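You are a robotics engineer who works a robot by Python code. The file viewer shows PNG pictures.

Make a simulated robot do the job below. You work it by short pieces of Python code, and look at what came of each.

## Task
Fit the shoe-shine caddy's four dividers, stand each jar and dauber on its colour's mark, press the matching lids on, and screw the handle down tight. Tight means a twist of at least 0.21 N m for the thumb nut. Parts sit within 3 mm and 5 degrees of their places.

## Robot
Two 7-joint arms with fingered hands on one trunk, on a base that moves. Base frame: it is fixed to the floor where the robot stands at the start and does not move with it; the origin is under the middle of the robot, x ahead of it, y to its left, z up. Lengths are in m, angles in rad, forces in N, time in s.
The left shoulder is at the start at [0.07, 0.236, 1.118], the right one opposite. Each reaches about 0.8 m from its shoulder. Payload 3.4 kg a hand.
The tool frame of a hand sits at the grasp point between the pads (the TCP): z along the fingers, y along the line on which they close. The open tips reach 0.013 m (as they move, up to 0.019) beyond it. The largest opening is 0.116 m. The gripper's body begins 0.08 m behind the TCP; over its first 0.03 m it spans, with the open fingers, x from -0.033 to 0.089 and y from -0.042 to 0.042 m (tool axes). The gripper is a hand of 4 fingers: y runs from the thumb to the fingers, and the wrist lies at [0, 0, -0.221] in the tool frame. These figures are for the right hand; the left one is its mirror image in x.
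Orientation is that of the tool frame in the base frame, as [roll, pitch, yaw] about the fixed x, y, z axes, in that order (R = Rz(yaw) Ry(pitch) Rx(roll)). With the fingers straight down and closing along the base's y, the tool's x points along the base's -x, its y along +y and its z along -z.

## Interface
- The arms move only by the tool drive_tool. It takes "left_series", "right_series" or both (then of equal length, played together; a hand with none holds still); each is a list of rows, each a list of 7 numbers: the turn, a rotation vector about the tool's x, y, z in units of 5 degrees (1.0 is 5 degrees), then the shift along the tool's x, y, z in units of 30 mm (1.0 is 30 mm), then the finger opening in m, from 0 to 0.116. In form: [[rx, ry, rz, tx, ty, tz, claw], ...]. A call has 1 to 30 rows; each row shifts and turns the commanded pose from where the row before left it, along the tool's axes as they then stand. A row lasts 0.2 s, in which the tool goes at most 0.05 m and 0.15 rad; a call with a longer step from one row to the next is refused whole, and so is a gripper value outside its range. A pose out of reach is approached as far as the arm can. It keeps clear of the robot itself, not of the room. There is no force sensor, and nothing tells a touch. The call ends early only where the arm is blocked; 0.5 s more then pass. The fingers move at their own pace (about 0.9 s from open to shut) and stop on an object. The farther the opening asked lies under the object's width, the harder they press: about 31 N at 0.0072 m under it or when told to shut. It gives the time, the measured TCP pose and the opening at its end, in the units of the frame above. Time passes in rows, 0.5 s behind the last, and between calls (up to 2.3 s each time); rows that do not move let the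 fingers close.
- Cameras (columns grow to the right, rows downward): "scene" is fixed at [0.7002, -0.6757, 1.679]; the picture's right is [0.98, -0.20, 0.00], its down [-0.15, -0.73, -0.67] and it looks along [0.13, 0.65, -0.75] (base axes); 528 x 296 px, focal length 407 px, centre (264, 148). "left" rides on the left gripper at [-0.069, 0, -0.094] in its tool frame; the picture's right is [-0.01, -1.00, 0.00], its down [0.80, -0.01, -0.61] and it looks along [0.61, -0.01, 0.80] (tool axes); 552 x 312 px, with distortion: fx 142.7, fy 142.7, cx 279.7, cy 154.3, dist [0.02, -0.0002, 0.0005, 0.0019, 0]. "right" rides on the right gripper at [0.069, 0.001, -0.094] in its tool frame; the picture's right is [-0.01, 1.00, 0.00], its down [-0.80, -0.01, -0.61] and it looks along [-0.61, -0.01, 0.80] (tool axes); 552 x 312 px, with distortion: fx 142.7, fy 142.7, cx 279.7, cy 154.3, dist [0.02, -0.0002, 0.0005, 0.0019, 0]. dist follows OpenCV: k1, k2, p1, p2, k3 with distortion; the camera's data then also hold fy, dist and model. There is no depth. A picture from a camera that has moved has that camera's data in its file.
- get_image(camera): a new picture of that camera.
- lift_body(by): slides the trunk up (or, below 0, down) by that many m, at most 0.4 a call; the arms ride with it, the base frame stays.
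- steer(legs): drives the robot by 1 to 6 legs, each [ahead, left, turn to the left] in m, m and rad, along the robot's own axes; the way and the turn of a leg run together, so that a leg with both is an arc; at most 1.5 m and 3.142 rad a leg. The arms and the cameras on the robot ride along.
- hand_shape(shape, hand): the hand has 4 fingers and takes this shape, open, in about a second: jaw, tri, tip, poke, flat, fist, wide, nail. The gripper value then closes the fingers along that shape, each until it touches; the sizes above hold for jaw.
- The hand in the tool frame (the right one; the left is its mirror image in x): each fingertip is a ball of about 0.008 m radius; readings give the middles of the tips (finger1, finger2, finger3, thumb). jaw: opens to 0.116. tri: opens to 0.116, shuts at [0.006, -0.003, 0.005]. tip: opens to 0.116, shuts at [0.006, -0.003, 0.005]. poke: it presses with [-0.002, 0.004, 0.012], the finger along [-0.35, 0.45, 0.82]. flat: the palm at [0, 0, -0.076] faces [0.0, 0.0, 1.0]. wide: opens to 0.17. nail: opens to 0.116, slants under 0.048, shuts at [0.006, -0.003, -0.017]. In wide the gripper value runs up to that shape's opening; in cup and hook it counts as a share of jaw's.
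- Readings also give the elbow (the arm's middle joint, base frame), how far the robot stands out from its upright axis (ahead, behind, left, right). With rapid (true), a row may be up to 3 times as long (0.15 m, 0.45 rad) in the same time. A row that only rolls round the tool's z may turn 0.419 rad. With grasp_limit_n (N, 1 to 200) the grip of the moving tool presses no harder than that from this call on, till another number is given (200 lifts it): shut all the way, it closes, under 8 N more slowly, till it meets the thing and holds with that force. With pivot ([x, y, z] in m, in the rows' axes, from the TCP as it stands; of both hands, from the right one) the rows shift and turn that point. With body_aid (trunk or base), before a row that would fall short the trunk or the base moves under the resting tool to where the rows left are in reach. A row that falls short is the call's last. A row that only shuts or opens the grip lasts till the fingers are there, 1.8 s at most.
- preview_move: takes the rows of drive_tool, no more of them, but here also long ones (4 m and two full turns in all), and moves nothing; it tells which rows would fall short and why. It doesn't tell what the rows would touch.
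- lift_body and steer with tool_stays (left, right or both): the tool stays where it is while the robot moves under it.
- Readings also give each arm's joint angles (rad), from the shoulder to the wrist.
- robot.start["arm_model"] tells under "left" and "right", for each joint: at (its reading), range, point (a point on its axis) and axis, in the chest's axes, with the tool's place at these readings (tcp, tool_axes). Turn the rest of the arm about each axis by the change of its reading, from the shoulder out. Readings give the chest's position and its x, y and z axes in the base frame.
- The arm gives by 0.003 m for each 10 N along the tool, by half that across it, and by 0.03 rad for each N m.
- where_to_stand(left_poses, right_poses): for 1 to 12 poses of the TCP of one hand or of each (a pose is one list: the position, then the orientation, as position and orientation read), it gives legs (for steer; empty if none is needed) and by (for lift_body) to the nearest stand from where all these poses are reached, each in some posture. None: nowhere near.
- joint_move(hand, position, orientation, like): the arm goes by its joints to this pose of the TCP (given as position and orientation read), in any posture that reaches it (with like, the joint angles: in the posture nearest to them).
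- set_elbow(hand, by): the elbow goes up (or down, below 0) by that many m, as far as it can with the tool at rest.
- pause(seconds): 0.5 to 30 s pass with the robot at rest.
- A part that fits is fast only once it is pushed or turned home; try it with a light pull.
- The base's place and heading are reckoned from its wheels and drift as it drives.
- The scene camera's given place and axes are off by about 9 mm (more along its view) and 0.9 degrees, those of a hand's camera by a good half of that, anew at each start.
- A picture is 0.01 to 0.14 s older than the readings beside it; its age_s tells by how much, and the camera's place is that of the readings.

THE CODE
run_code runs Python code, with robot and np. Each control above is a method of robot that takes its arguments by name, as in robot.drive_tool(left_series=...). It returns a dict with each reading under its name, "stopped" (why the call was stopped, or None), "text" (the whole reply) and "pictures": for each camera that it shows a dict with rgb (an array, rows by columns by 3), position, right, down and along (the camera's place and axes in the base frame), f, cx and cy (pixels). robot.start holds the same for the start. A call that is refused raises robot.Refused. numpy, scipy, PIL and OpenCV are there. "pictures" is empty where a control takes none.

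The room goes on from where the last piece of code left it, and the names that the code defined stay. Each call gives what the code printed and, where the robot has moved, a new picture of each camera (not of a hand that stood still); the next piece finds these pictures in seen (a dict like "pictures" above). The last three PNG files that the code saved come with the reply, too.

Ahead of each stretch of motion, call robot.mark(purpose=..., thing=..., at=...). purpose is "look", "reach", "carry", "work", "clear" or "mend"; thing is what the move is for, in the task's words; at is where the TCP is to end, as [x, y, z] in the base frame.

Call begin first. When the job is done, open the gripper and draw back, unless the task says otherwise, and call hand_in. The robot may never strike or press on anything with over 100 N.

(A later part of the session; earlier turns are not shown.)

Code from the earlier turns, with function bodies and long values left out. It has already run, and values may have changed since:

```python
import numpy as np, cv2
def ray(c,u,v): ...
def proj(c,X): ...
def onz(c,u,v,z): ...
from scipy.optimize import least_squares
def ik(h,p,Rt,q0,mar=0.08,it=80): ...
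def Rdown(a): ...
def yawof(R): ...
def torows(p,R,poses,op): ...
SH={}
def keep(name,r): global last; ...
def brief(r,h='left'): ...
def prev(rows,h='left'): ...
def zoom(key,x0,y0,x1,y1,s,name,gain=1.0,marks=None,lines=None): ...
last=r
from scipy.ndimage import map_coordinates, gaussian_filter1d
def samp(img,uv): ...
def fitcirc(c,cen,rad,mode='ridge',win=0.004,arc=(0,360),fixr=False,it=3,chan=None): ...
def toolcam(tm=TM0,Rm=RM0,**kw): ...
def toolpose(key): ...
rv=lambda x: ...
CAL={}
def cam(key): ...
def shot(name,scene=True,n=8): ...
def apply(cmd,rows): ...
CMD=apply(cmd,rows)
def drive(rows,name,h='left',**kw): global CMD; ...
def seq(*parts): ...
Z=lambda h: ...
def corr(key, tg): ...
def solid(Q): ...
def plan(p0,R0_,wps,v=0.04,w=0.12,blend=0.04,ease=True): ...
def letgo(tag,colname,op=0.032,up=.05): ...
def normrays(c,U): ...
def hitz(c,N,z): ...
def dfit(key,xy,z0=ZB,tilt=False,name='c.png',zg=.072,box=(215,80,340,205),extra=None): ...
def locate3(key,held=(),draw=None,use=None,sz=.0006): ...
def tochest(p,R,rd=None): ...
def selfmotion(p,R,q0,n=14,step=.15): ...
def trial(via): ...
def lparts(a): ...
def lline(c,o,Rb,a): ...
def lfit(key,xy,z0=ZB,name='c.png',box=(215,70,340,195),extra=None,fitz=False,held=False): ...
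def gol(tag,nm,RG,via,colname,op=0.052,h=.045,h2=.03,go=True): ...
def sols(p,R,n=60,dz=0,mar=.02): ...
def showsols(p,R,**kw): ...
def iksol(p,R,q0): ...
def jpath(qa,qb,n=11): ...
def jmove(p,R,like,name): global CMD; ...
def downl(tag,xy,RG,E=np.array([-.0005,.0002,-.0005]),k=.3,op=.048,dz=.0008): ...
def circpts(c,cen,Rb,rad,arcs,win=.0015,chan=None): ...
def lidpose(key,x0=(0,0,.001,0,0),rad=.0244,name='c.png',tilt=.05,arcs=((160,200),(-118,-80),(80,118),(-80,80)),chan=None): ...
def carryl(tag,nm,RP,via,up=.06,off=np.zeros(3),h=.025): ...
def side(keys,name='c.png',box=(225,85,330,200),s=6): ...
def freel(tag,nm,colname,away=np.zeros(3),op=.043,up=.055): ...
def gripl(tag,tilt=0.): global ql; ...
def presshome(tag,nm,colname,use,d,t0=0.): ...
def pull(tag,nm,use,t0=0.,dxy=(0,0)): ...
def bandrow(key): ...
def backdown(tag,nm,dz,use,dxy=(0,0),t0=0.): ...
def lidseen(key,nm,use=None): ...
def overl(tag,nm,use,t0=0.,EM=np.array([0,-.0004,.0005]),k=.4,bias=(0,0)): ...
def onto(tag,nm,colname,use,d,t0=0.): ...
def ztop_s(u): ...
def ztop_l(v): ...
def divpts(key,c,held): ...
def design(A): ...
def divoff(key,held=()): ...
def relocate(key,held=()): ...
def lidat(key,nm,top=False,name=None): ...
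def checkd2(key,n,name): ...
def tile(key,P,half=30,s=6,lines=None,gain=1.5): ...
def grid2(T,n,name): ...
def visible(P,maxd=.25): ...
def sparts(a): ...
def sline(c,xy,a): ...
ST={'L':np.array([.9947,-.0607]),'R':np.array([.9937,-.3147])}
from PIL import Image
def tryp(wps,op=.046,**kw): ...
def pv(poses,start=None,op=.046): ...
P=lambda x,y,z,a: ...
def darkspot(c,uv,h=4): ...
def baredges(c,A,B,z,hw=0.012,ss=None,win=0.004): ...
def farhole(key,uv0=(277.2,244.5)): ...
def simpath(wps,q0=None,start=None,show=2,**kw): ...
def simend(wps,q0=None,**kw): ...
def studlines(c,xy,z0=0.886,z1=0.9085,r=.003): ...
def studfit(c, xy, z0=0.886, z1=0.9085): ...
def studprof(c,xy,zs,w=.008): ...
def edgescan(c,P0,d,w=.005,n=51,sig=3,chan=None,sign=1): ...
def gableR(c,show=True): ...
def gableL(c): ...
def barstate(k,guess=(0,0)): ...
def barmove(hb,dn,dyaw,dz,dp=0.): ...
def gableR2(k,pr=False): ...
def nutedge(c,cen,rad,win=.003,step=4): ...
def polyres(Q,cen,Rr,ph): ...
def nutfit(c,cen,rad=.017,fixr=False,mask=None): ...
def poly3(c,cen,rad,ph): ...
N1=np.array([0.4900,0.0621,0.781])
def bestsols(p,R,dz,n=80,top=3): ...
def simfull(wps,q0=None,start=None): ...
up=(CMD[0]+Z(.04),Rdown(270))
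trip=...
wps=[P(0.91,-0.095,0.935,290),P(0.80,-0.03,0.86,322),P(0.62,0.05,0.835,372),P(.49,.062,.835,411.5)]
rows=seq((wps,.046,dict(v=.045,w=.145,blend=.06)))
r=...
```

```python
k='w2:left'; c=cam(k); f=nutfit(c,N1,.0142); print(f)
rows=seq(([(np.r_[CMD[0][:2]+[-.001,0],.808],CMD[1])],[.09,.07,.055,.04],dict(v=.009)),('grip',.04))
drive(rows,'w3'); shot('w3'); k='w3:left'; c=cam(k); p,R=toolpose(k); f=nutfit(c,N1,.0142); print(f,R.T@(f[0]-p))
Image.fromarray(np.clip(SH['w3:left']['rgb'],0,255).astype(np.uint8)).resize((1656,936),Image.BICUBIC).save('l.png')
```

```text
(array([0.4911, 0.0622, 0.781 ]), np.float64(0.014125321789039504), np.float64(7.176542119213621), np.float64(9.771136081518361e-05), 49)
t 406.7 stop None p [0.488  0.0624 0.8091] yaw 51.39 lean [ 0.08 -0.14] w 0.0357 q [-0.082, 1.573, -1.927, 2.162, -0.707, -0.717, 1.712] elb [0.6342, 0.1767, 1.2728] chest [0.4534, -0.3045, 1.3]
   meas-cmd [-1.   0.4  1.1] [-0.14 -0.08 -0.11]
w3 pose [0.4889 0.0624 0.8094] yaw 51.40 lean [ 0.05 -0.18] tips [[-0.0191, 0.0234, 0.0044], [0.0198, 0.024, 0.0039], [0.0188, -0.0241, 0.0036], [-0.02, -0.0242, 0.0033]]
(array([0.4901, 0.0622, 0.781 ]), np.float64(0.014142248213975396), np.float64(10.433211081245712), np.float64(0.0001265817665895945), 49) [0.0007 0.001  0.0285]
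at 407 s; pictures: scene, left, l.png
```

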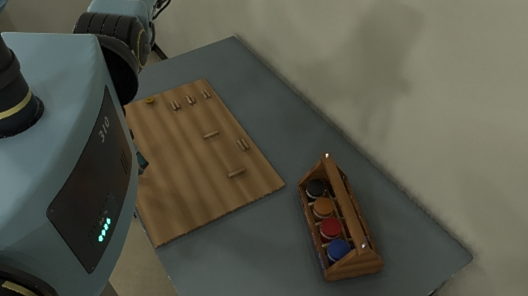

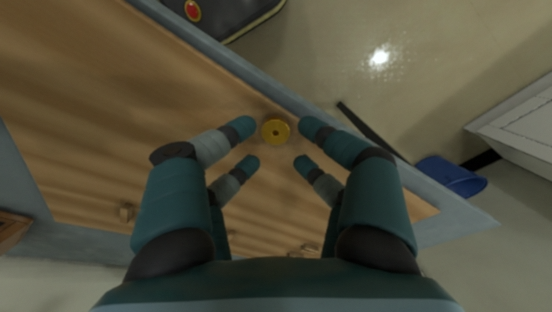

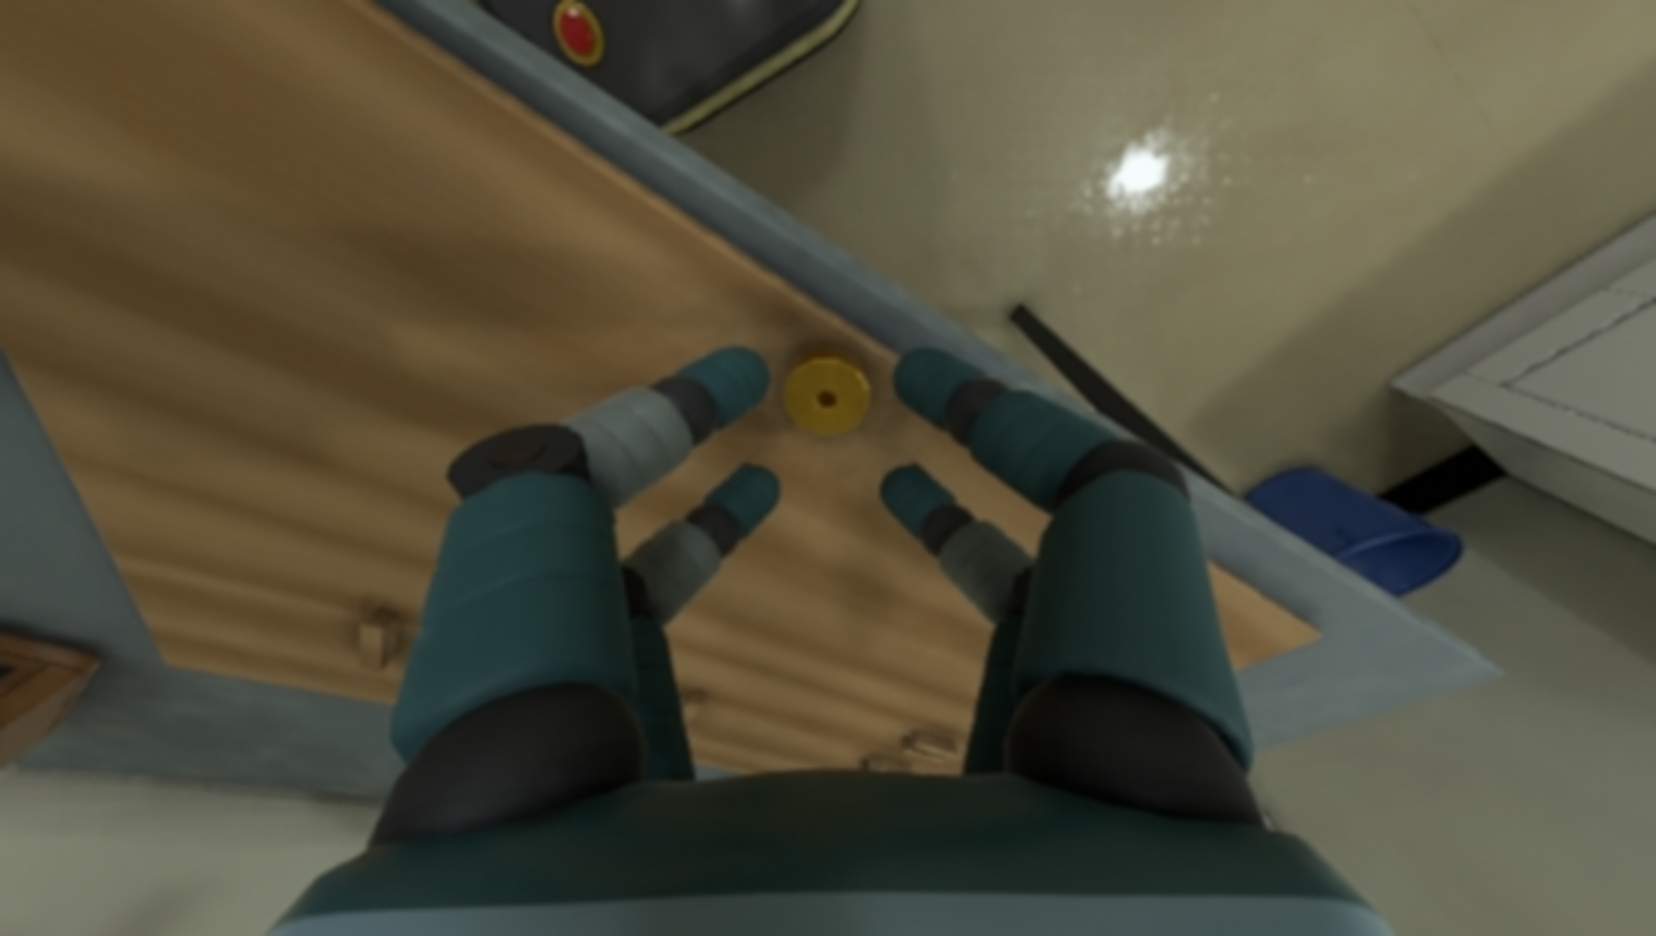

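```python
pw=None
for k,v in SH.items():
    rd=v.get('read')
    if rd and k.endswith('left'):
        t=np.array(rd['left_fingertips'])*1000
        if pw is None or np.abs(t-pw).max()>1.5:
            print(k[:-5].ljust(5),'w %.1f'%(rd['left_gripper_width']*1000),'x',np.round(t[:,0],1),'y',np.round(t[:,1],1),'z',np.round(t[:,2],1))
        pw=t
```

```text
a0    w 116.0 x [-19.9  19.6  18.6 -19. ] y [ 65.7  66.5 -66.5 -66.1] z [4.7 5.4 4.7 4.7]
a4    w 27.7 x [-18.9  18.9  19.4 -19.8] y [ 22.5  21.3 -22.2 -21.9] z [5.3 5.1 5.1 5.6]
a5    w 4.8 x [-18.8  19.1  18.9 -19.4] y [ 8.5  8.6 -6.8 -6.7] z [5.3 4.2 3.  3. ]
b4    w 4.8 x [-18.6  19.5  18.9 -18.8] y [ 6.3  7.4 -6.8 -7.7] z [3.7 2.9 3.  2.9]
b9    w 4.2 x [-18.2  19.5  20.2 -18.7] y [ 6.9  7.4 -8.3 -8. ] z [3.  2.9 2.2 3.7]
b10   w 5.4 x [-19.5  19.5  18.7 -18.9] y [ 7.4  7.4 -6.3 -6.4] z [4.  2.9 3.3 2.7]
b13   w 18.8 x [-19.1  18.8  19.7 -18.7] y [ 17.4  18.8 -17.4 -17.8] z [4.4 5.5 5.3 5.4]
c1    w 23.9 x [-18.9  18.7  18.5 -19. ] y [ 21.   20.8 -21.2 -21.1] z [5.2 4.8 5.2 4.5]
c2    w 4.0 x [-19.4  18.3  19.6 -18.2] y [ 7.7  6.9 -8.2 -6.5] z [3.6 3.9 3.  2.4]
c7    w 17.5 x [-18.5  18.8  19.6 -19.1] y [ 16.3  16.4 -16.2 -16.4] z [4.1 4.3 5.1 5.8]
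d1    w 20.6 x [-18.5  19.1  18.3 -18.8] y [ 17.9  17.8 -18.1 -17.6] z [4.1 3.8 5.2 4.8]
d3    w 1.5 x [-18.9  18.4  19.2 -19.8] y [ 8.5  8.5 -6.5 -5.3] z [4.2 3.8 4.7 3.1]
d9    w 19.2 x [-17.8  18.2  19.2 -18.3] y [ 17.1  15.2 -17.3 -16.5] z [4.4 3.9 3.8 4. ]
e1    w 29.3 x [-18.8  18.6  19.8 -18. ] y [ 22.1  21.8 -22.3 -22.1] z [4.2 4.3 5.3 4.5]
e2    w 21.7 x [-20.   18.7  19.4 -17.7] y [ 19.2  19.8 -17.2 -18.3] z [5.3 3.9 3.8 4.8]
e3    w 1.0 x [-18.9  19.   18.4 -18. ] y [ 9.3 10.  -6.5 -6.5] z [3.8 4.2 4.7 3.8]
e10   w 21.1 x [-18.5  18.4  18.6 -18.5] y [ 17.9  17.5 -17.9 -18.3] z [5.7 3.1 5.1 4.4]
f1    w 45.5 x [-19.3  19.6  18.4 -18.5] y [ 31.   31.1 -31.2 -31.2] z [5.5 4.3 4.9 4.8]
f2    w 39.0 x [-18.3  18.6  18.8 -18. ] y [ 28.7  28.2 -28.7 -28.3] z [4.8 5.5 4.5 5.1]
f3    w 21.1 x [-19.3  18.2  18.5 -18.9] y [ 18.   19.5 -18.3 -18.2] z [3.3 3.6 4.  3.6]
f4    w 20.4 x [-18.7  19.1  18.5 -20. ] y [ 16.8  17.3 -18.3 -16.5] z [4.2 5.3 4.  4.4]
f7    w 35.5 x [-18.9  19.3  19.5 -19.1] y [ 26.8  25.7 -26.7 -26.7] z [3.2 4.6 5.5 5.4]
g1    w 45.3 x [-19.2  19.4  19.2 -19.1] y [ 31.1  31.3 -30.7 -31. ] z [3.3 4.8 5.3 5.5]
g2    w 39.7 x [-18.9  19.4  18.7 -19.2] y [ 27.7  28.  -28.3 -27.6] z [4.5 3.4 5.6 4.9]
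g3    w 22.9 x [-18.8  18.4  18.9 -18.8] y [ 18.8  17.5 -16.9 -16.7] z [4.2 4.1 4.  4.5]
g7    w 38.0 x [-18.9  19.1  19.  -19.3] y [ 26.2  25.9 -25.7 -26.2] z [4.7 5.  3.9 5.2]
h1    w 45.2 x [-20.1  19.9  17.8 -19.7] y [ 32.3  31.2 -30.7 -30.9] z [4.8 5.4 4.9 4.8]
h2    w 40.3 x [-19.2  19.7  18.4 -19. ] y [ 27.3  27.9 -28.  -27.8] z [5.3 4.2 4.1 5.1]
h3    w 21.2 x [-19.1  19.4  19.5 -20.1] y [ 17.6  18.9 -17.9 -16.9] z [4.3 4.1 4.  4.6]
h4    w 20.5 x [-18.8  19.7  18.9 -20.3] y [ 16.6  17.6 -17.  -15.1] z [3.6 4.7 3.3 3.3]
h7    w 36.5 x [-19.5  19.6  19.5 -19.3] y [ 26.8  25.6 -26.1 -25. ] z [3.4 3.9 5.1 5.2]
i1    w 45.9 x [-19.2  19.1  19.3 -19.2] y [ 30.7  31.  -31.2 -31.4] z [3.3 3.3 5.6 5.2]
i2    w 39.7 x [-19.2  19.4  19.4 -18.3] y [ 28.4  28.1 -27.4 -28.3] z [6.  4.7 4.7 5.3]
i3    w 21.4 x [-18.7  19.9  18.7 -19.5] y [ 20.3  16.6 -15.3 -18.6] z [3.6 4.2 3.7 4. ]
i3b   w 29.7 x [-19.2  19.   18.1 -18.4] y [ 24.2  22.  -18.3 -24.6] z [5.1 3.9 5.  5. ]
i4    w 22.1 x [-18.7  19.2  18.6 -19.1] y [ 20.3  15.4 -12.  -17.8] z [3.6 2.8 2.5 4.2]
i5    w 22.1 x [-19.1  19.4  18.5 -19.1] y [ 19.2  13.7 -13.  -17.8] z [3.4 2.6 2.7 4.2]
i7    w 36.8 x [-19.6  19.4  19.4 -19. ] y [ 26.4  25.7 -26.1 -26.7] z [3.7 5.6 4.4 4. ]
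j2    w 29.4 x [-19.2  18.6  18.4 -19.1] y [ 22.9  23.  -22.4 -22.3] z [4.8 4.3 4.9 4.1]
j3    w 3.4 x [-19.8  19.4  18.3 -19.5] y [  6.2  13.7 -13.9  -4.4] z [4.  3.9 3.9 3.3]
j7    w 31.0 x [-19.4  19.5  18.9 -19. ] y [ 23.8  24.2 -24.5 -24.5] z [3.7 5.5 5.3 4.7]
k2    w 29.1 x [-19.2  19.   19.1 -19.2] y [ 21.9  22.4 -22.7 -22. ] z [4.2 3.9 4.2 5.6]
k3    w 13.6 x [-19.6  19.3  18.8 -19.2] y [  5.2  13.  -13.3  -8.1] z [-0.5  2.5  3.   1.9]
k7    w 31.6 x [-18.7  18.9  19.1 -18.4] y [ 24.4  23.8 -24.  -23.4] z [4.8 3.3 4.  4.8]
l2    w 28.6 x [-19.2  19.4  19.5 -19.1] y [ 21.8  23.  -22.2 -23. ] z [4.6 5.9 3.9 5.2]
l3    w 1.1 x [-18.6  18.7  18.8 -19.1] y [  6.9  12.3 -13.4  -3.9] z [3.6 3.6 4.4 4.2]
l7    w 32.2 x [-18.9  18.7  18.9 -19. ] y [ 23.7  24.7 -23.8 -23.5] z [5.2 3.7 4.2 5.1]
m2    w 26.5 x [-18.2  18.6  19.3 -19.2] y [ 23.1  21.5 -23.4 -22.3] z [4.8 5.  4.9 4.7]
m3    w 1.3 x [-18.2  19.2  18.8 -18.6] y [  5.9  12.5 -13.5  -5.1] z [3.9 5.  4.9 4.3]
m7    w 31.7 x [-18.6  19.8  18.3 -18.3] y [ 24.1  24.1 -24.1 -23.9] z [4.4 4.7 3.8 5. ]
n2    w 29.2 x [-19.1  18.5  18.6 -18.7] y [ 21.8  22.3 -23.4 -21.2] z [5.8 4.2 4.  4.2]
n3    w 1.9 x [-19.2  18.4  19.  -19.6] y [  4.8  14.3 -14.1  -6. ] z [5.  4.8 3.9 4.2]
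n7    w 31.6 x [-19.1  18.6  19.4 -18.4] y [ 23.4  24.6 -24.8 -24.3] z [5.1 4.5 4.9 4.8]
o2    w 29.7 x [-18.7  19.1  19.1 -19. ] y [ 22.3  22.3 -22.7 -21.9] z [3.5 4.  3.9 3.8]
o3    w 2.4 x [-19.1  18.8  19.3 -18.8] y [  6.8  13.7 -12.7  -3.7] z [3.7 4.6 4.1 4.2]
o7    w 33.0 x [-19.2  18.4  19.2 -19. ] y [ 24.   24.2 -23.8 -23.9] z [4.2 4.1 4.3 5.3]
p1    w 51.7 x [-19.   19.1  18.8 -18.6] y [ 33.9  34.3 -33.8 -33.9] z [4.1 4.2 4.3 5.8]
p2    w 47.3 x [-19.6  17.7  19.  -19.1] y [ 32.   32.2 -30.8 -32. ] z [5.3 4.2 4.4 4.6]
p3    w 28.6 x [-19.3  19.5  18.8 -19.1] y [ 20.6  22.1 -19.8 -20. ] z [4.2 4.3 4.7 3.7]
p4    w 28.6 x [-19.5  19.4  18.8 -19.4] y [ 20.4  20.  -19.4 -20.3] z [3.4 3.7 3.5 3.5]
p12   w 42.8 x [-18.7  19.3  19.1 -17.5] y [ 29.5  28.6 -29.8 -30.4] z [5.4 5.1 4.8 5. ]
q1    w 51.1 x [-19.2  19.   19.  -18.2] y [ 33.5  34.7 -33.2 -34.2] z [5.  5.1 5.5 5.5]
q2    w 48.4 x [-19.3  18.9  19.6 -17.8] y [ 32.   31.6 -32.4 -31.9] z [3.4 3.5 5.2 4.2]
q3    w 33.2 x [-18.8  19.3  18.9 -17.3] y [ 26.2  25.3 -25.2 -24.9] z [4.6 5.2 4.9 4.3]
q4    w 31.5 x [-19.2  19.6  19.  -19.7] y [ 22.7  19.4 -19.7 -23.1] z [4.5 3.6 4.  2.6]
q12   w 42.1 x [-19.3  18.7  18.8 -19.7] y [ 29.4  29.2 -29.  -29.3] z [4.6 4.3 5.7 4.9]
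r1    w 51.5 x [-19.   19.2  18.3 -18.9] y [ 33.6  33.5 -34.1 -33.5] z [5.7 3.6 5.4 5.4]
r2    w 47.6 x [-18.9  19.   19.2 -18.3] y [ 32.   32.3 -31.6 -32.6] z [5.6 3.9 4.7 4.3]
r3    w 31.8 x [-19.3  18.8  18.9 -18.2] y [ 23.   24.2 -21.  -21.1] z [3.5 4.4 4.2 2.7]
r12   w 42.9 x [-19.   18.4  18.9 -18.4] y [ 29.1  29.1 -28.7 -30. ] z [4.2 5.4 3.7 5.1]
s1    w 51.1 x [-18.4  19.4  19.  -17.9] y [ 34.1  33.4 -34.  -34.5] z [4.5 5.3 5.2 4.2]
s2    w 47.5 x [-19.1  18.6  18.9 -17.6] y [ 31.9  31.1 -32.3 -31.1] z [5.1 4.4 4.  5.3]
s3    w 30.6 x [-18.3  18.9  18.5 -19.4] y [ 23.6  21.3 -20.1 -21.2] z [3.8 3.4 4.1 3.6]
s4    w 29.8 x [-19.1  18.6  18.8 -20.3] y [ 21.   19.6 -18.5 -19.9] z [3.4 3.2 2.6 2.8]
s5    w 30.0 x [-19.1  18.6  18.8 -18.6] y [ 21.   19.6 -18.5 -21.7] z [3.4 3.2 2.6 3. ]
s9    w 30.1 x [-19.1  18.6  18.8 -18.8] y [ 21.   19.6 -18.5 -19.9] z [3.4 3.2 2.6 2.7]
s12   w 43.3 x [-19.6  18.5  19.4 -17.4] y [ 29.8  29.6 -29.5 -29.8] z [5.5 5.2 5.6 4.5]
t2    w 43.2 x [-18.8  19.5  18.9 -18.3] y [ 30.1  29.7 -30.5 -29.7] z [5.3 4.4 4.9 5.4]
t3    w 31.8 x [-19.   19.2  19.4 -19.3] y [ 23.2  23.  -22.7 -23.1] z [4.6 4.8 4.1 4. ]
t4    w 43.1 x [-19.4  20.   19.3 -18.7] y [ 29.1  28.9 -28.7 -28.5] z [4.7 4.1 3.3 4.4]
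u1    w 43.9 x [-19.1  20.   19.3 -17.8] y [ 30.   28.9 -28.7 -30.9] z [4.8 4.1 3.3 4. ]
u3    w 31.0 x [-18.8  18.7  19.3 -18.9] y [ 24.1  23.  -24.  -21.7] z [4.1 4.9 4.5 3.7]
u12   w 42.1 x [-18.9  19.6  19.2 -18.1] y [ 28.5  29.3 -29.2 -28.8] z [5.1 5.4 5.3 4.5]
v1    w 45.6 x [-18.8  19.1  19.3 -18.2] y [ 31.1  30.7 -31.1 -30.9] z [4.6 5.8 4.6 4.8]
v2    w 38.7 x [-19.4  18.7  19.2 -19. ] y [ 27.4  26.9 -26.6 -28.3] z [4.7 5.5 3.8 3.7]
v3    w 20.8 x [-19.2  19.   18.8 -19.3] y [ 17.2  17.5 -17.2 -16.7] z [3.3 4.1 4.  4.1]
v5    w 20.9 x [-18.9  19.2  18.8 -19.3] y [ 15.5  16.9 -17.2 -16.7] z [4.1 3.7 4.  4.1]
w0    w 46.8 x [-18.9  18.9  19.  -18.9] y [ 30.7  30.9 -31.2 -31.4] z [3.4 5.  3.4 3.8]
w2    w 113.8 x [-18.9  18.1  19.6 -18.3] y [ 65.1  64.7 -65.3 -64.7] z [4.5 4.7 5.2 4.6]
w3    w 35.7 x [-19.1  19.8  18.8 -20. ] y [ 23.4  24.  -24.1 -24.2] z [4.4 3.9 3.6 3.3]
at 407 s; pictures: none, as the robot has not moved
```

```python
def nutedge(c,cen,rad,win=.003,step=4,chan=(.35,.5,-1.)):
    th=np.radians(np.arange(0,360,step)); rr=rad+np.linspace(-win,win,41); D=np.stack([np.cos(th),np.sin(th),0*th],1)
    G=np.array(cen)+D[:,None]*rr[None,:,None]; uv=proj(c,G.reshape(-1,3)).reshape(len(th),41,2); V=samp(c['rgb'],uv)
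    g=gaussian_filter1d(V,2.5,axis=1,order=1,mode='nearest'); s=-(g@np.array(chan)); j=s[:,1:-1].argmax(1)+1; i=np.arange(len(th))
    den=np.minimum(s[i,j-1]-2*s[i,j]+s[i,j+1],-1e-9); off=(0.5*(s[i,j-1]-s[i,j+1])/den).clip(-1,1); good=(j>1)&(j<39)&(s[i,j]>0.5)
    return (uv[i,j]+off[:,None]*(uv[i,j+1]-uv[i,j-1])/2)[good]
for kk in('w2:left','w3:left'):
    c=cam(kk); f=nutfit(c,N1,.0142); h=fitcirc(c,f[0],.0032,mode='edge',win=.002,chan=[1,1,0]); print(f,h[:2])
grid2([tile(k,f[0],24,12,[poly3(c,f[0],f[1],f[2])],1.3),tile(k,f[0],24,12,None,1.3)],2,'a.png')
n1=(f[0]+h[0])/2; RN=Rdown(f[2]+45); tg=(np.r_[n1[:2]+0.019*RN[:2,0],0.7815],RN); aim=corr(k,tg); print(tg[0],aim[0]-CMD[0])
if abs(f[2]-7)<4:
    rows=seq(([(aim[0]+Z(.018),aim[1]),aim],.047,dict(v=.012,blend=.006))); print(len(rows))
    drive(rows,'w4'); shot('w4',scene=False); k='w4:left'; c=cam(k); p,R=toolpose(k); f=nutfit(c,N1,.0142); h=fitcirc(c,f[0],.0032,mode='edge',win=.002,chan=[1,1,0]); print(f,R.T@(f[0]-p),R.T@(h[0]-p))
    zoom(k,217,85,337,175,10,'l.png',1.3)
```

```text
(array([0.491 , 0.0622, 0.781 ]), np.float64(0.013877093080804686), np.float64(10.331535095168528), np.float64(0.0002073845313302191), 90) (array([0.4911, 0.0625, 0.781 ]), np.float64(0.00288136921610208))
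(array([0.4899, 0.0617, 0.781 ]), np.float64(0.014199562464186489), np.float64(1.018357043313722), np.float64(0.00033341384227114374), 90) (array([0.4904, 0.0627, 0.781 ]), np.float64(0.0027119305331361945))
[0.5033 0.0759 0.7815] [-0.0985  0.3434 -0.4197]
at 407 s; pictures: a.png
```

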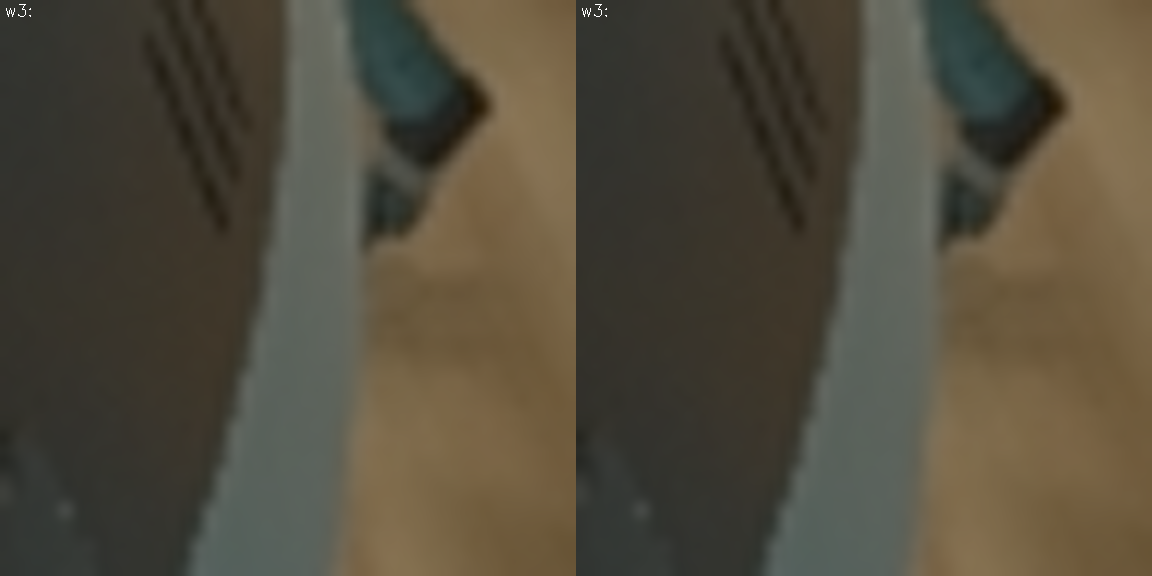

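```python
k='w3:left'; c=cam(k)
def nutedge(c,cen,rad,win=.003,step=4,chan=(.5,.6,-.8)):
    th=np.radians(np.arange(0,360,step)); rr=rad+np.linspace(-win,win,41); D=np.stack([np.cos(th),np.sin(th),0*th],1)
    G=np.array(cen)+D[:,None]*rr[None,:,None]; uv=proj(c,G.reshape(-1,3)).reshape(len(th),41,2); V=samp(c['rgb'],uv)
    g=gaussian_filter1d(V,2.5,axis=1,order=1,mode='nearest'); s=-(g@np.array(chan)); j=s[:,1:-1].argmax(1)+1; i=np.arange(len(th))
    den=np.minimum(s[i,j-1]-2*s[i,j]+s[i,j+1],-1e-9); off=(0.5*(s[i,j-1]-s[i,j+1])/den).clip(-1,1); good=(j>1)&(j<39)&(s[i,j]>0.4)
    return (uv[i,j]+off[:,None]*(uv[i,j+1]-uv[i,j-1])/2)[good]
def nutphase(c,cen,rad=.014):
    U=nutedge(c,cen,rad,win=.002,step=2); Q=np.array([onz(c,u,v,cen[2]) for u,v in U])[:,:2]-cen[:2]; a=np.arctan2(Q[:,1],Q[:,0]); r_=np.linalg.norm(Q,axis=1)
    A=np.stack([a*0+1]+[fn(m*a) for m in(1,2,3,4,5,12) for fn in(np.cos,np.sin)],1); o=least_squares(lambda x:A@x-r_,np.r_[rad,np.zeros(12)],loss='cauchy',f_scale=.0002,x_scale=.001).x
    return np.degrees(np.arctan2(o[-1],o[-2]))/12%30,np.hypot(o[-1],o[-2])*1000,len(Q)
for kk in('r2:left','w2:left','w3:left'):
    c=cam(kk); f=nutfit(c,N1,.0142); h=fitcirc(c,f[0],.0032,mode='edge',win=.002,chan=[1,1,0]); print(np.round(f[0],4),np.round(f[1:],4),np.round(h[0],4),nutphase(c,f[0]))
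grid2([tile(k,f[0],22,14,[poly3(c,h[0],.0142,6.5)],1.3),tile(k,f[0],22,14,None,1.3)],2,'a.png')
```

```text
[0.4894 0.062  0.781 ] [ 0.0142  5.137   0.0002 90.    ] [0.4892 0.062  0.781 ] (np.float64(7.40200332131268), np.float64(0.22365528994485778), 180)
[0.4909 0.0622 0.781 ] [ 0.0141  7.891   0.0002 90.    ] [0.4911 0.0625 0.781 ] (np.float64(8.354940053093541), np.float64(0.1162005176317895), 180)
[0.4901 0.0622 0.781 ] [ 0.0141  5.3357  0.0002 90.    ] [0.4904 0.0627 0.781 ] (np.float64(7.946070297768837), np.float64(0.09856421055015925), 180)
at 407 s; pictures: a.png
```

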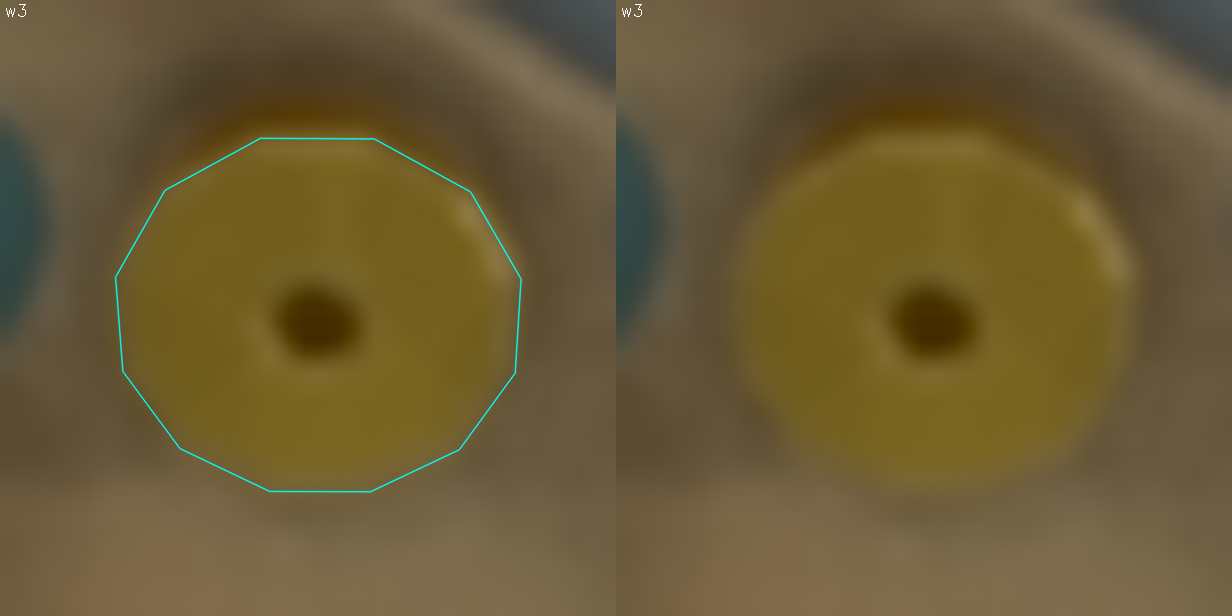

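```python
def safe(aim,mx=0.06):
    d=np.linalg.norm(aim[0]-CMD[0]); assert d<mx,d; return aim
n1=np.array([0.4902,0.0624,0.781]); RN=Rdown(52.2); tg=(np.r_[n1[:2]+0.019*RN[:2,0],0.7815],RN); aim=safe(corr('w3:left',tg)); print(tg[0],aim[0]-CMD[0])
rows=seq(([(aim[0]+Z(.018),aim[1]),aim],.047,dict(v=.012,blend=.006))); print(len(rows))
drive(rows,'w4'); shot('w4',scene=False); k='w4:left'; c=cam(k); p,R=toolpose(k); f=nutfit(c,N1,.0142); h=fitcirc(c,f[0],.0032,mode='edge',win=.002,chan=[1,1,0]); print(f,R.T@(f[0]-p),R.T@(h[0]-p))
zoom(k,217,85,337,175,10,'l.png',1.3)
```

```text
[0.5018 0.0774 0.7815] [ 0.013   0.015  -0.0279]
5
t 408.2 stop None p [0.5013 0.0766 0.7813] yaw 52.31 lean [ 0.03 -0.02] w 0.0459 q [-0.059, 1.524, -1.892, 2.053, -0.667, -0.646, 1.737] elb [0.6325, 0.1727, 1.2617] chest [0.4535, -0.3044, 1.3]
   meas-cmd [-0.7 -0.4  1.2] [-0.2  -0.08  0.01]
w4 pose [0.5023 0.0769 0.7823] yaw 52.26 lean [0.04 0.1 ] tips [[-0.0189, 0.0307, 0.0046], [0.0182, 0.0315, 0.005], [0.0193, -0.0323, 0.0045], [-0.0188, -0.0302, 0.0056]]
(array([0.491 , 0.0625, 0.781 ]), np.float64(0.014104455200252471), np.float64(7.169422416156222), np.float64(0.0001427163108284578), 90) [-0.0183 -0.0002  0.0013] [-0.018  -0.0003  0.0013]
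at 408 s; pictures: scene, left, l.png
```

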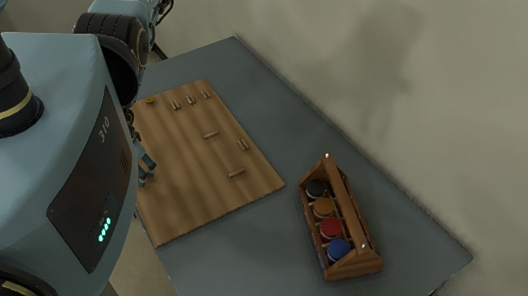

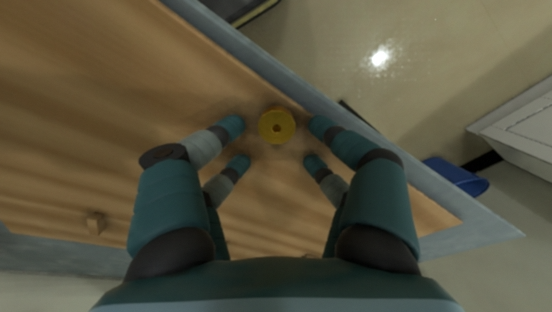

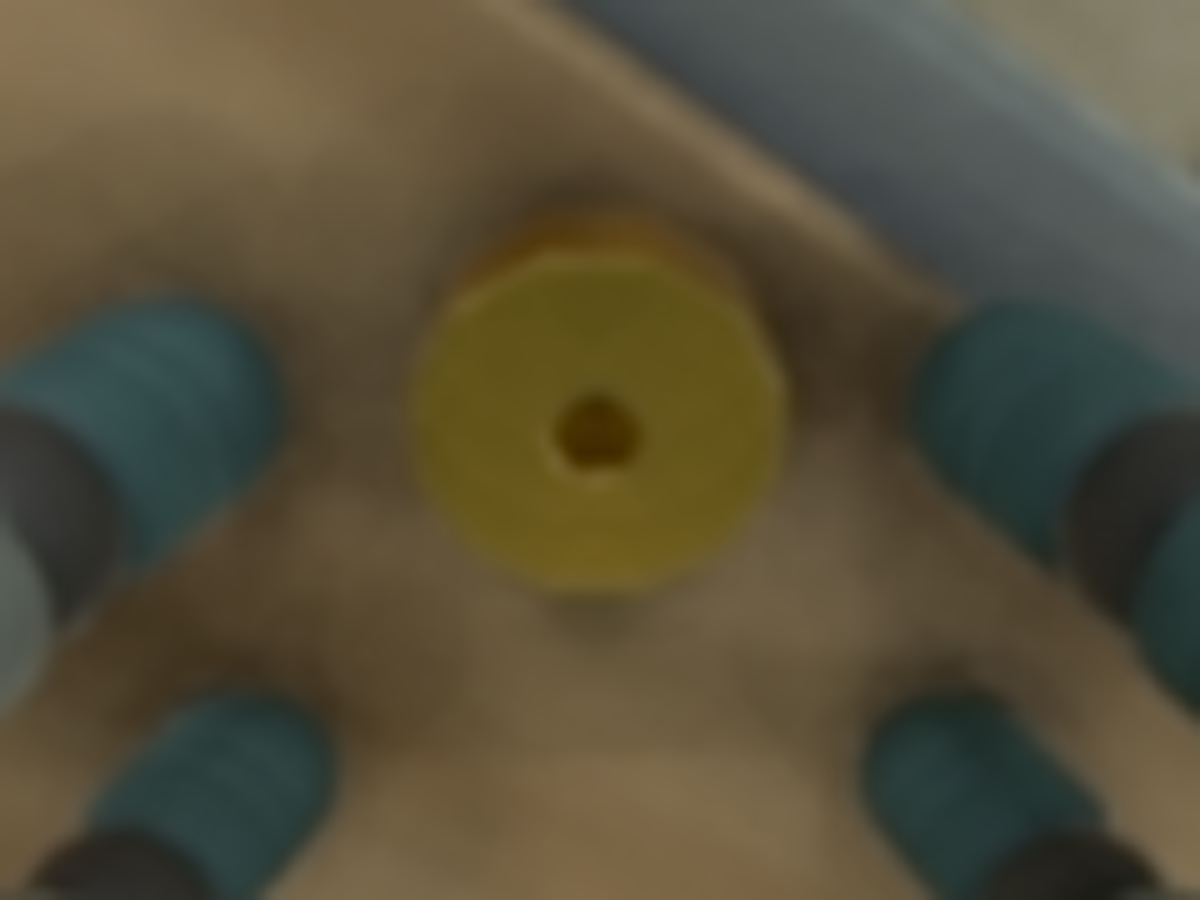

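```python
drive([[0,0,0,0,0,0,0.0],[0,0,0,0,0,0,0.0]],'w5',grasp_limit_n=7); shot('w5',scene=False); k='w5:left'; c=cam(k); p,R=toolpose(k)
h=fitcirc(c,f[0],.0032,mode='edge',win=.002,chan=[1,1,0]); print(R.T@(h[0]-p),h[1:])
zoom(k,217,85,337,175,10,'l.png',1.3)
```

```text
t 409.8 stop None p [0.5012 0.0767 0.7813] yaw 52.31 lean [-0.07  0.06] w 0.0165 q [-0.059, 1.524, -1.892, 2.053, -0.665, -0.648, 1.735] elb [0.6325, 0.1727, 1.2617] chest [0.4534, -0.3044, 1.3]
   meas-cmd [-0.8 -0.3  1.2] [-0.13  0.02  0.01]
w5 pose [0.5022 0.077  0.7823] yaw 52.26 lean [-0.02  0.16] tips [[-0.0195, 0.0235, 0.005], [0.0194, 0.0067, 0.0045], [0.02, -0.009, 0.0049], [-0.0189, -0.02, 0.0052]]
[-0.0178  0.0016  0.0013] (np.float64(0.002997633415763005), 0.00012679385037195584, 72)
at 410 s; pictures: scene, left, l.png
```

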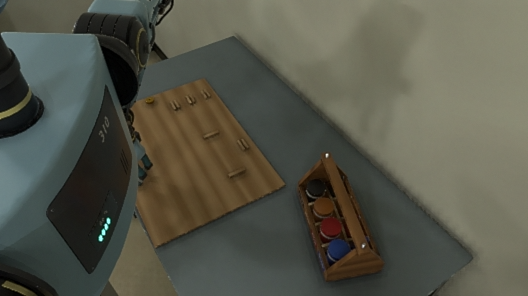

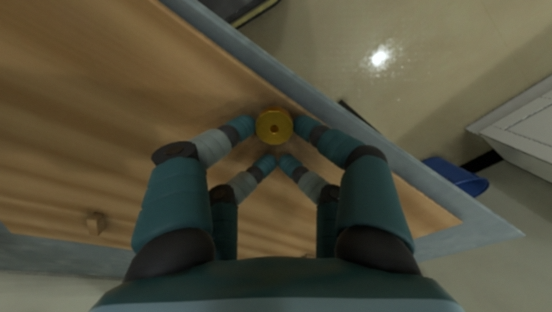

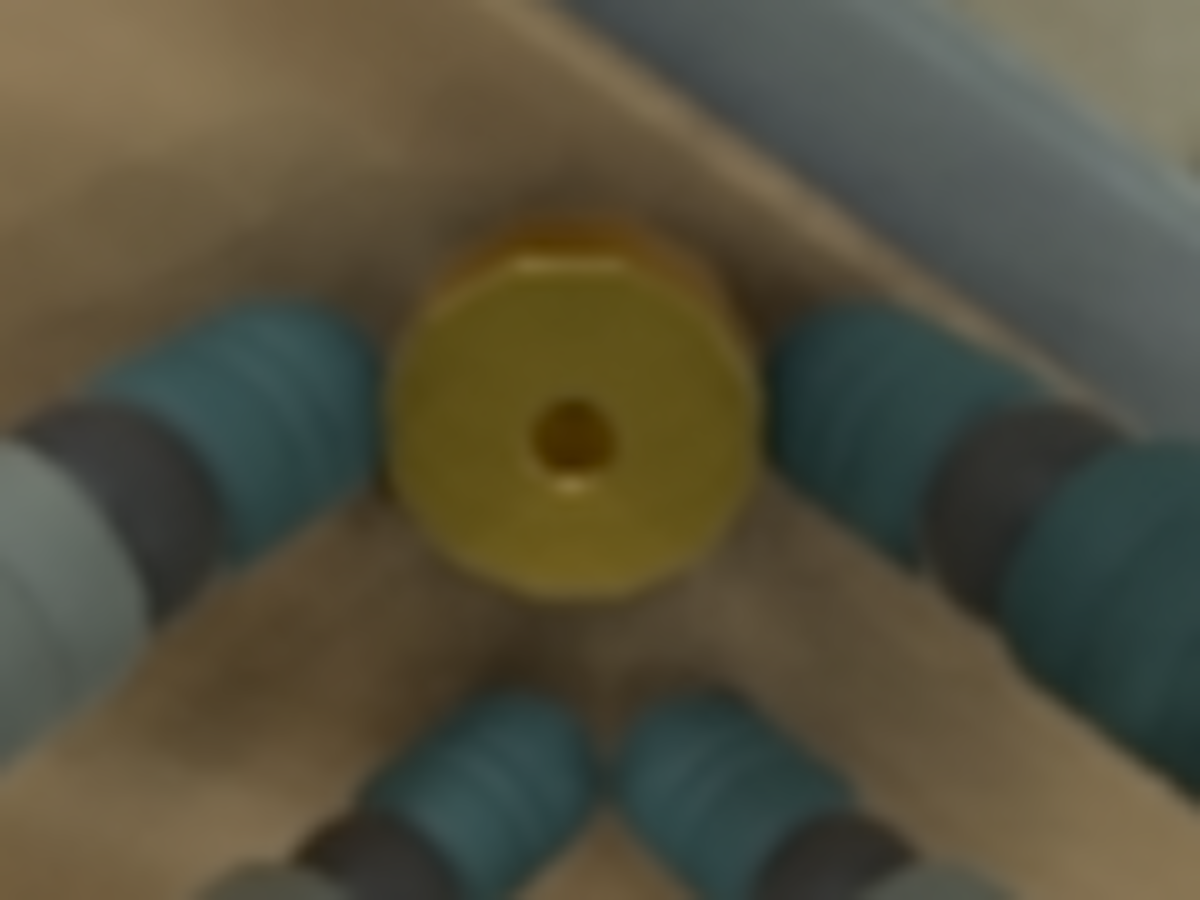

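```python
drive([[0,0,0,0,0,0,0.0],[0,0,0,0,0,0,0.0]],'w6',grasp_limit_n=9); shot('w6',scene=False); k='w6:left'; c=cam(k); p,R=toolpose(k)
h=fitcirc(c,h[0],.0032,mode='edge',win=.002,chan=[1,1,0]); print(R.T@(h[0]-p),h[1:])
zoom(k,217,85,337,175,10,'l.png',1.3)
```

```text
t 410.4 stop None p [0.5012 0.0767 0.7812] yaw 52.31 lean [-0.07  0.06] w 0.0154 q [-0.059, 1.524, -1.892, 2.053, -0.665, -0.648, 1.735] elb [0.6325, 0.1727, 1.2617] chest [0.4535, -0.3044, 1.3]
   meas-cmd [-0.8 -0.3  1.1] [-0.13  0.02  0.01]
w6 pose [0.5022 0.077  0.7822] yaw 52.26 lean [-0.02  0.16] tips [[-0.0194, 0.0224, 0.0036], [0.019, 0.0055, 0.0044], [0.019, -0.007, 0.0035], [-0.0192, -0.0179, 0.0036]]
[-0.0172  0.0018  0.0012] (np.float64(0.0029379613862426882), 6.134155313630924e-05, 72)
at 410 s; pictures: scene, l.png
```

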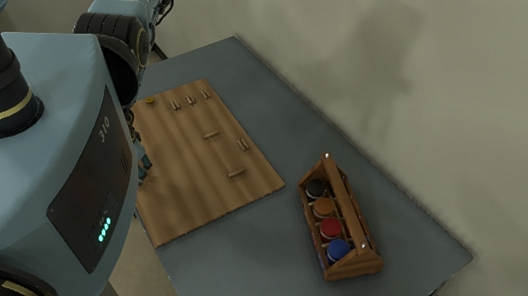

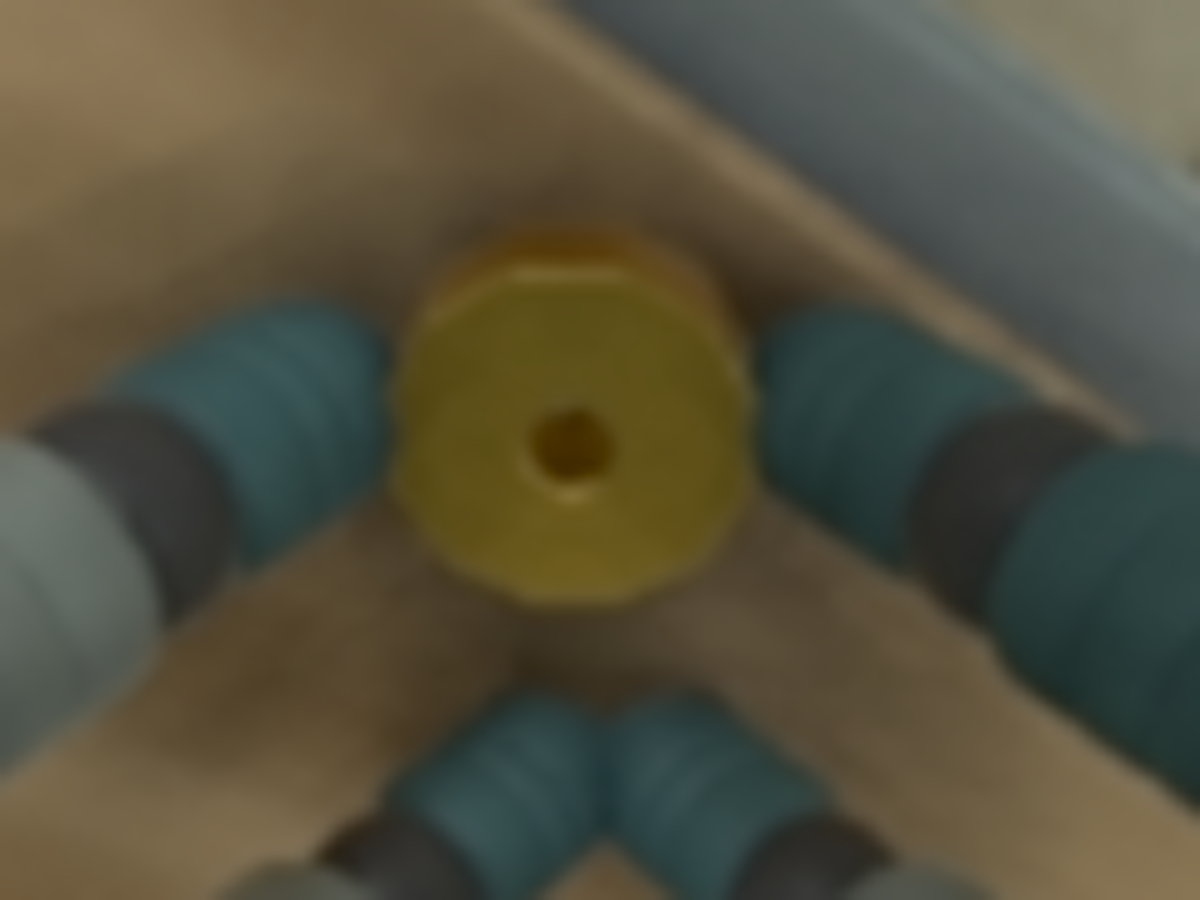

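```python
robot.mark(purpose='carry',thing='thumb nut',at=[float(ST['L'][0]),float(ST['L'][1]),0.92])
rows=seq(([(CMD[0]+Z(.035),CMD[1])],0.0,dict(v=.01)))
drive(rows,'w7'); shot('w7',scene=False)
def nutinhand(key,x0=None,draw=True,chan=(.5,.6,-.8)):
    tc=toolcam(CAL['tm'],CAL['Rm'],rgb=SH[key]['rgb']); x=np.array([-.0175,.0018,0.0,0,0,0.]) if x0 is None else np.array(x0,float)
    Rn=lambda x:rv([x[3],x[4],0])@rv([0,0,x[5]])
    ap=.0142*np.cos(np.pi/12)
    for it in range(4):
        pts=[];fi=[];Rr=Rn(x); tt=np.linspace(-.0018,.0018,37)
        for i in range(12):
            a=np.radians(30*i); n=np.array([np.cos(a),np.sin(a),0]); t=np.array([-n[1],n[0],0])
            if i in(3,9): continue
            for s in np.linspace(-.0024,.0024,5):
                G=x[:3]+((ap+tt)[:,None]*n+s*t)@Rr.T; uv=proj(tc,G); V=samp(tc['rgb'],uv).reshape(-1,3); g=gaussian_filter1d(V,3,axis=0,order=1,mode='nearest')
                sc=-(g@np.array([.5,1,0] if i in(5,6,7) else chan)); j=sc[1:-1].argmax()+1
                if 1<j<35 and sc[j]>.3:
                    den=min(sc[j-1]-2*sc[j]+sc[j+1],-1e-9); pts.append(uv[j]+np.clip(.5*(sc[j-1]-sc[j+1])/den,-1,1)*(uv[j+1]-uv[j-1])/2); fi.append(i)
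        Uh=circpts(tc,x[:3],Rr,.003,[(0,360)],win=.0015,chan=[1,1,0])[::4]
        D=np.array([ray(tc,*u)[1] for u in pts]); Dh=np.array([ray(tc,*u)[1] for u in Uh]); a=np.radians(30*np.array(fi)); o=tc['position']
        def res(x):
            Rr=Rn(x); loc=lambda D:((o+D*(((x[:3]-o)@Rr[:,2])/(D@Rr[:,2]))[:,None])-x[:3])@Rr
            L=loc(D); H=np.linalg.norm(loc(Dh)[:,:2],axis=1); return np.r_[L[:,0]*np.cos(a)+L[:,1]*np.sin(a)-ap,H-H.mean(),x[3]*.002,x[4]*.002]
        s=least_squares(res,x,loss='cauchy',f_scale=.00015,x_scale=[.001]*3+[.05]*3); x=s.x
    print(key,'nut top in tool',np.round(x[:3]*1000,1),'tilt x,y, spin',np.round(np.degrees(x[3:]),1),'res',round(np.median(np.abs(s.fun))*1000,2),len(pts))
    if draw:
        a=np.radians(15+30*np.arange(13)); Pg=np.stack([np.cos(a),np.sin(a),0*a],1)*.0142
        L=[proj(tc,x[:3]+Pg@Rn(x).T),proj(tc,x[:3]+(Pg[4:8]+[0,0,.009])@Rn(x).T)]
        grid2([zoom(key,242,95,310,163,9,'a.png',1.3,lines=L),zoom(key,242,95,310,163,9,'a.png',1.3)],2,'a.png')
    return x,Rn(x)
for kk in('w4:left','w5:left','w6:left','w7:left'): xn,Rn_=nutinhand(kk,[-.018,0 if kk=='w4:left' else .0017,.001,0,0,0])
```

```text
t 412.0 stop None p [0.5003 0.077  0.8154] yaw 52.31 lean [-0.    0.15] w 0.0149 q [-0.079, 1.637, -1.901, 2.171, -0.707, -0.658, 1.73] elb [0.6358, 0.1778, 1.2926] chest [0.4535, -0.3044, 1.3]
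   meas-cmd [-1.7  0.   0.3] [-0.04 -0.05  0.01]
w7 pose [0.5005 0.0772 0.8156] yaw 52.29 lean [-0.   0.2] tips [[-0.0194, 0.0224, 0.0036], [0.019, 0.0055, 0.0044], [0.019, -0.007, 0.0035], [-0.0192, -0.0179, 0.0036]]
w4:left nut top in tool [-17.7  -0.2   2.1] tilt x,y, spin [ 0.3 -0.  -1.2] res 0.08 50
w5:left nut top in tool [-17.9   1.6   1. ] tilt x,y, spin [ 0.2  0.  -3.2] res 0.12 50
w6:left nut top in tool [-17.3   1.7   1. ] tilt x,y, spin [ 0.7 -0.4 -0.2] res 0.08 50
w7:left nut top in tool [-17.3   1.6   1.1] tilt x,y, spin [-0.7 -3.4 -7.6] res 0.13 34
at 412 s; pictures: scene, left, a.png
```

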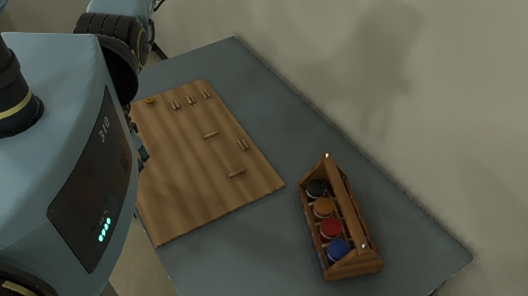

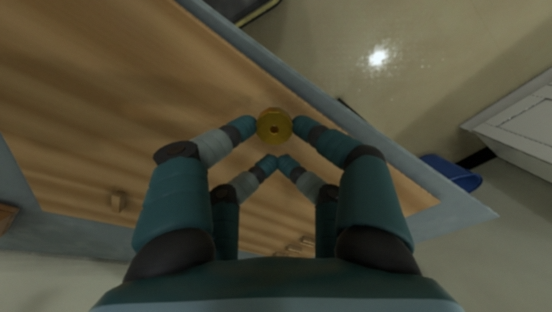

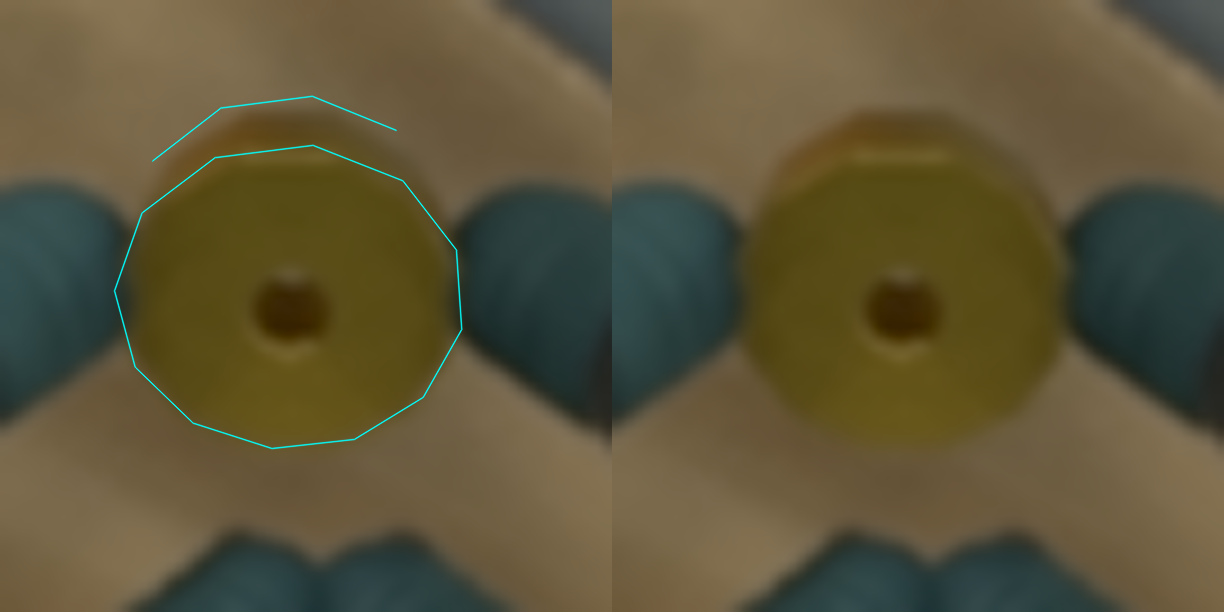

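```python
NT=np.array([-.0173,.0017,.001])
R5=Rdown(560); preL=np.r_[ST['L'],.9085+.0144+.011]-R5@NT+0.02*R5[:,0]; print(preL)
wps=[P(.62,.04,.82,440),P(.78,-.05,.83,485),P(.87,-.07,.94,522),(preL,R5)]
simfull(wps)
rows=seq((wps,0.0,dict(v=.04,w=.135,blend=.06))); c_=apply(CMD,rows); print(len(rows))
more=torows(*c_,[(np.r_[ST['L'],.915]-Rdown(a)@NT,Rdown(a)) for a in(560,460,360,300,260)],0.0)
r=robot.preview_move(left_series=rows+more) if len(rows+more)<=30 else robot.preview_move(left_series=rows); print(r['text'].split('\n')[0])
if 'every row' in r['text']:
    drive(rows,'w8'); shot('w8'); xn,Rn_=nutinhand('w8:left',[-.0173,.0017,.001,0,0,0])
    Image.fromarray(np.clip(SH['w8:left']['rgb'],0,255).astype(np.uint8)).resize((1656,936),Image.BICUBIC).save('l.png')
```

```text
[ 0.9602 -0.0751  0.9349]
    [0.62 0.04 0.82] 80 [ 0.08  1.73 -1.61  2.28  0.09 -0.56  1.56] e 0.0000 step 0.12
    [ 0.78 -0.05  0.83] 125 [ 0.36  1.43 -1.27  2.16  0.85 -0.95  1.79] e 0.0000 step 0.12
    [ 0.87 -0.07  0.94] 162 [ 0.6   1.42 -1.03  2.15  1.22 -1.29  2.24] e 0.0000 step 0.12
    [ 0.96 -0.08  0.93] 200 [ 0.71  1.15 -0.97  1.77  1.21 -1.43  2.71] e 0.0000 step 0.12
23
every row is in reach
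t 417.0 stop None p [ 0.9604 -0.0746  0.9362] yaw 199.97 lean [ 0.04 -0.27] w 0.0138 q [0.677, 1.168, -0.946, 1.792, 1.215, -1.424, 2.71] elb [0.7278, 0.118, 1.2114] chest [0.4549, -0.304, 1.3006]
   meas-cmd [0.2 0.5 1.3] [-0.27 -0.04 -0.03]
w8 pose [ 0.9601 -0.0737  0.9362] yaw 200.00 lean [-0.04 -0.3 ] tips [[-0.019, 0.0208, 0.0049], [0.019, 0.0055, 0.0044], [0.019, -0.0071, 0.005], [-0.0192, -0.0179, 0.0036]]
w8:left nut top in tool [-14.7   1.7   2.6] tilt x,y, spin [ 2.7 -4.7 -2. ] res 0.15 45
at 417 s; pictures: scene, left, a.png, l.png
```

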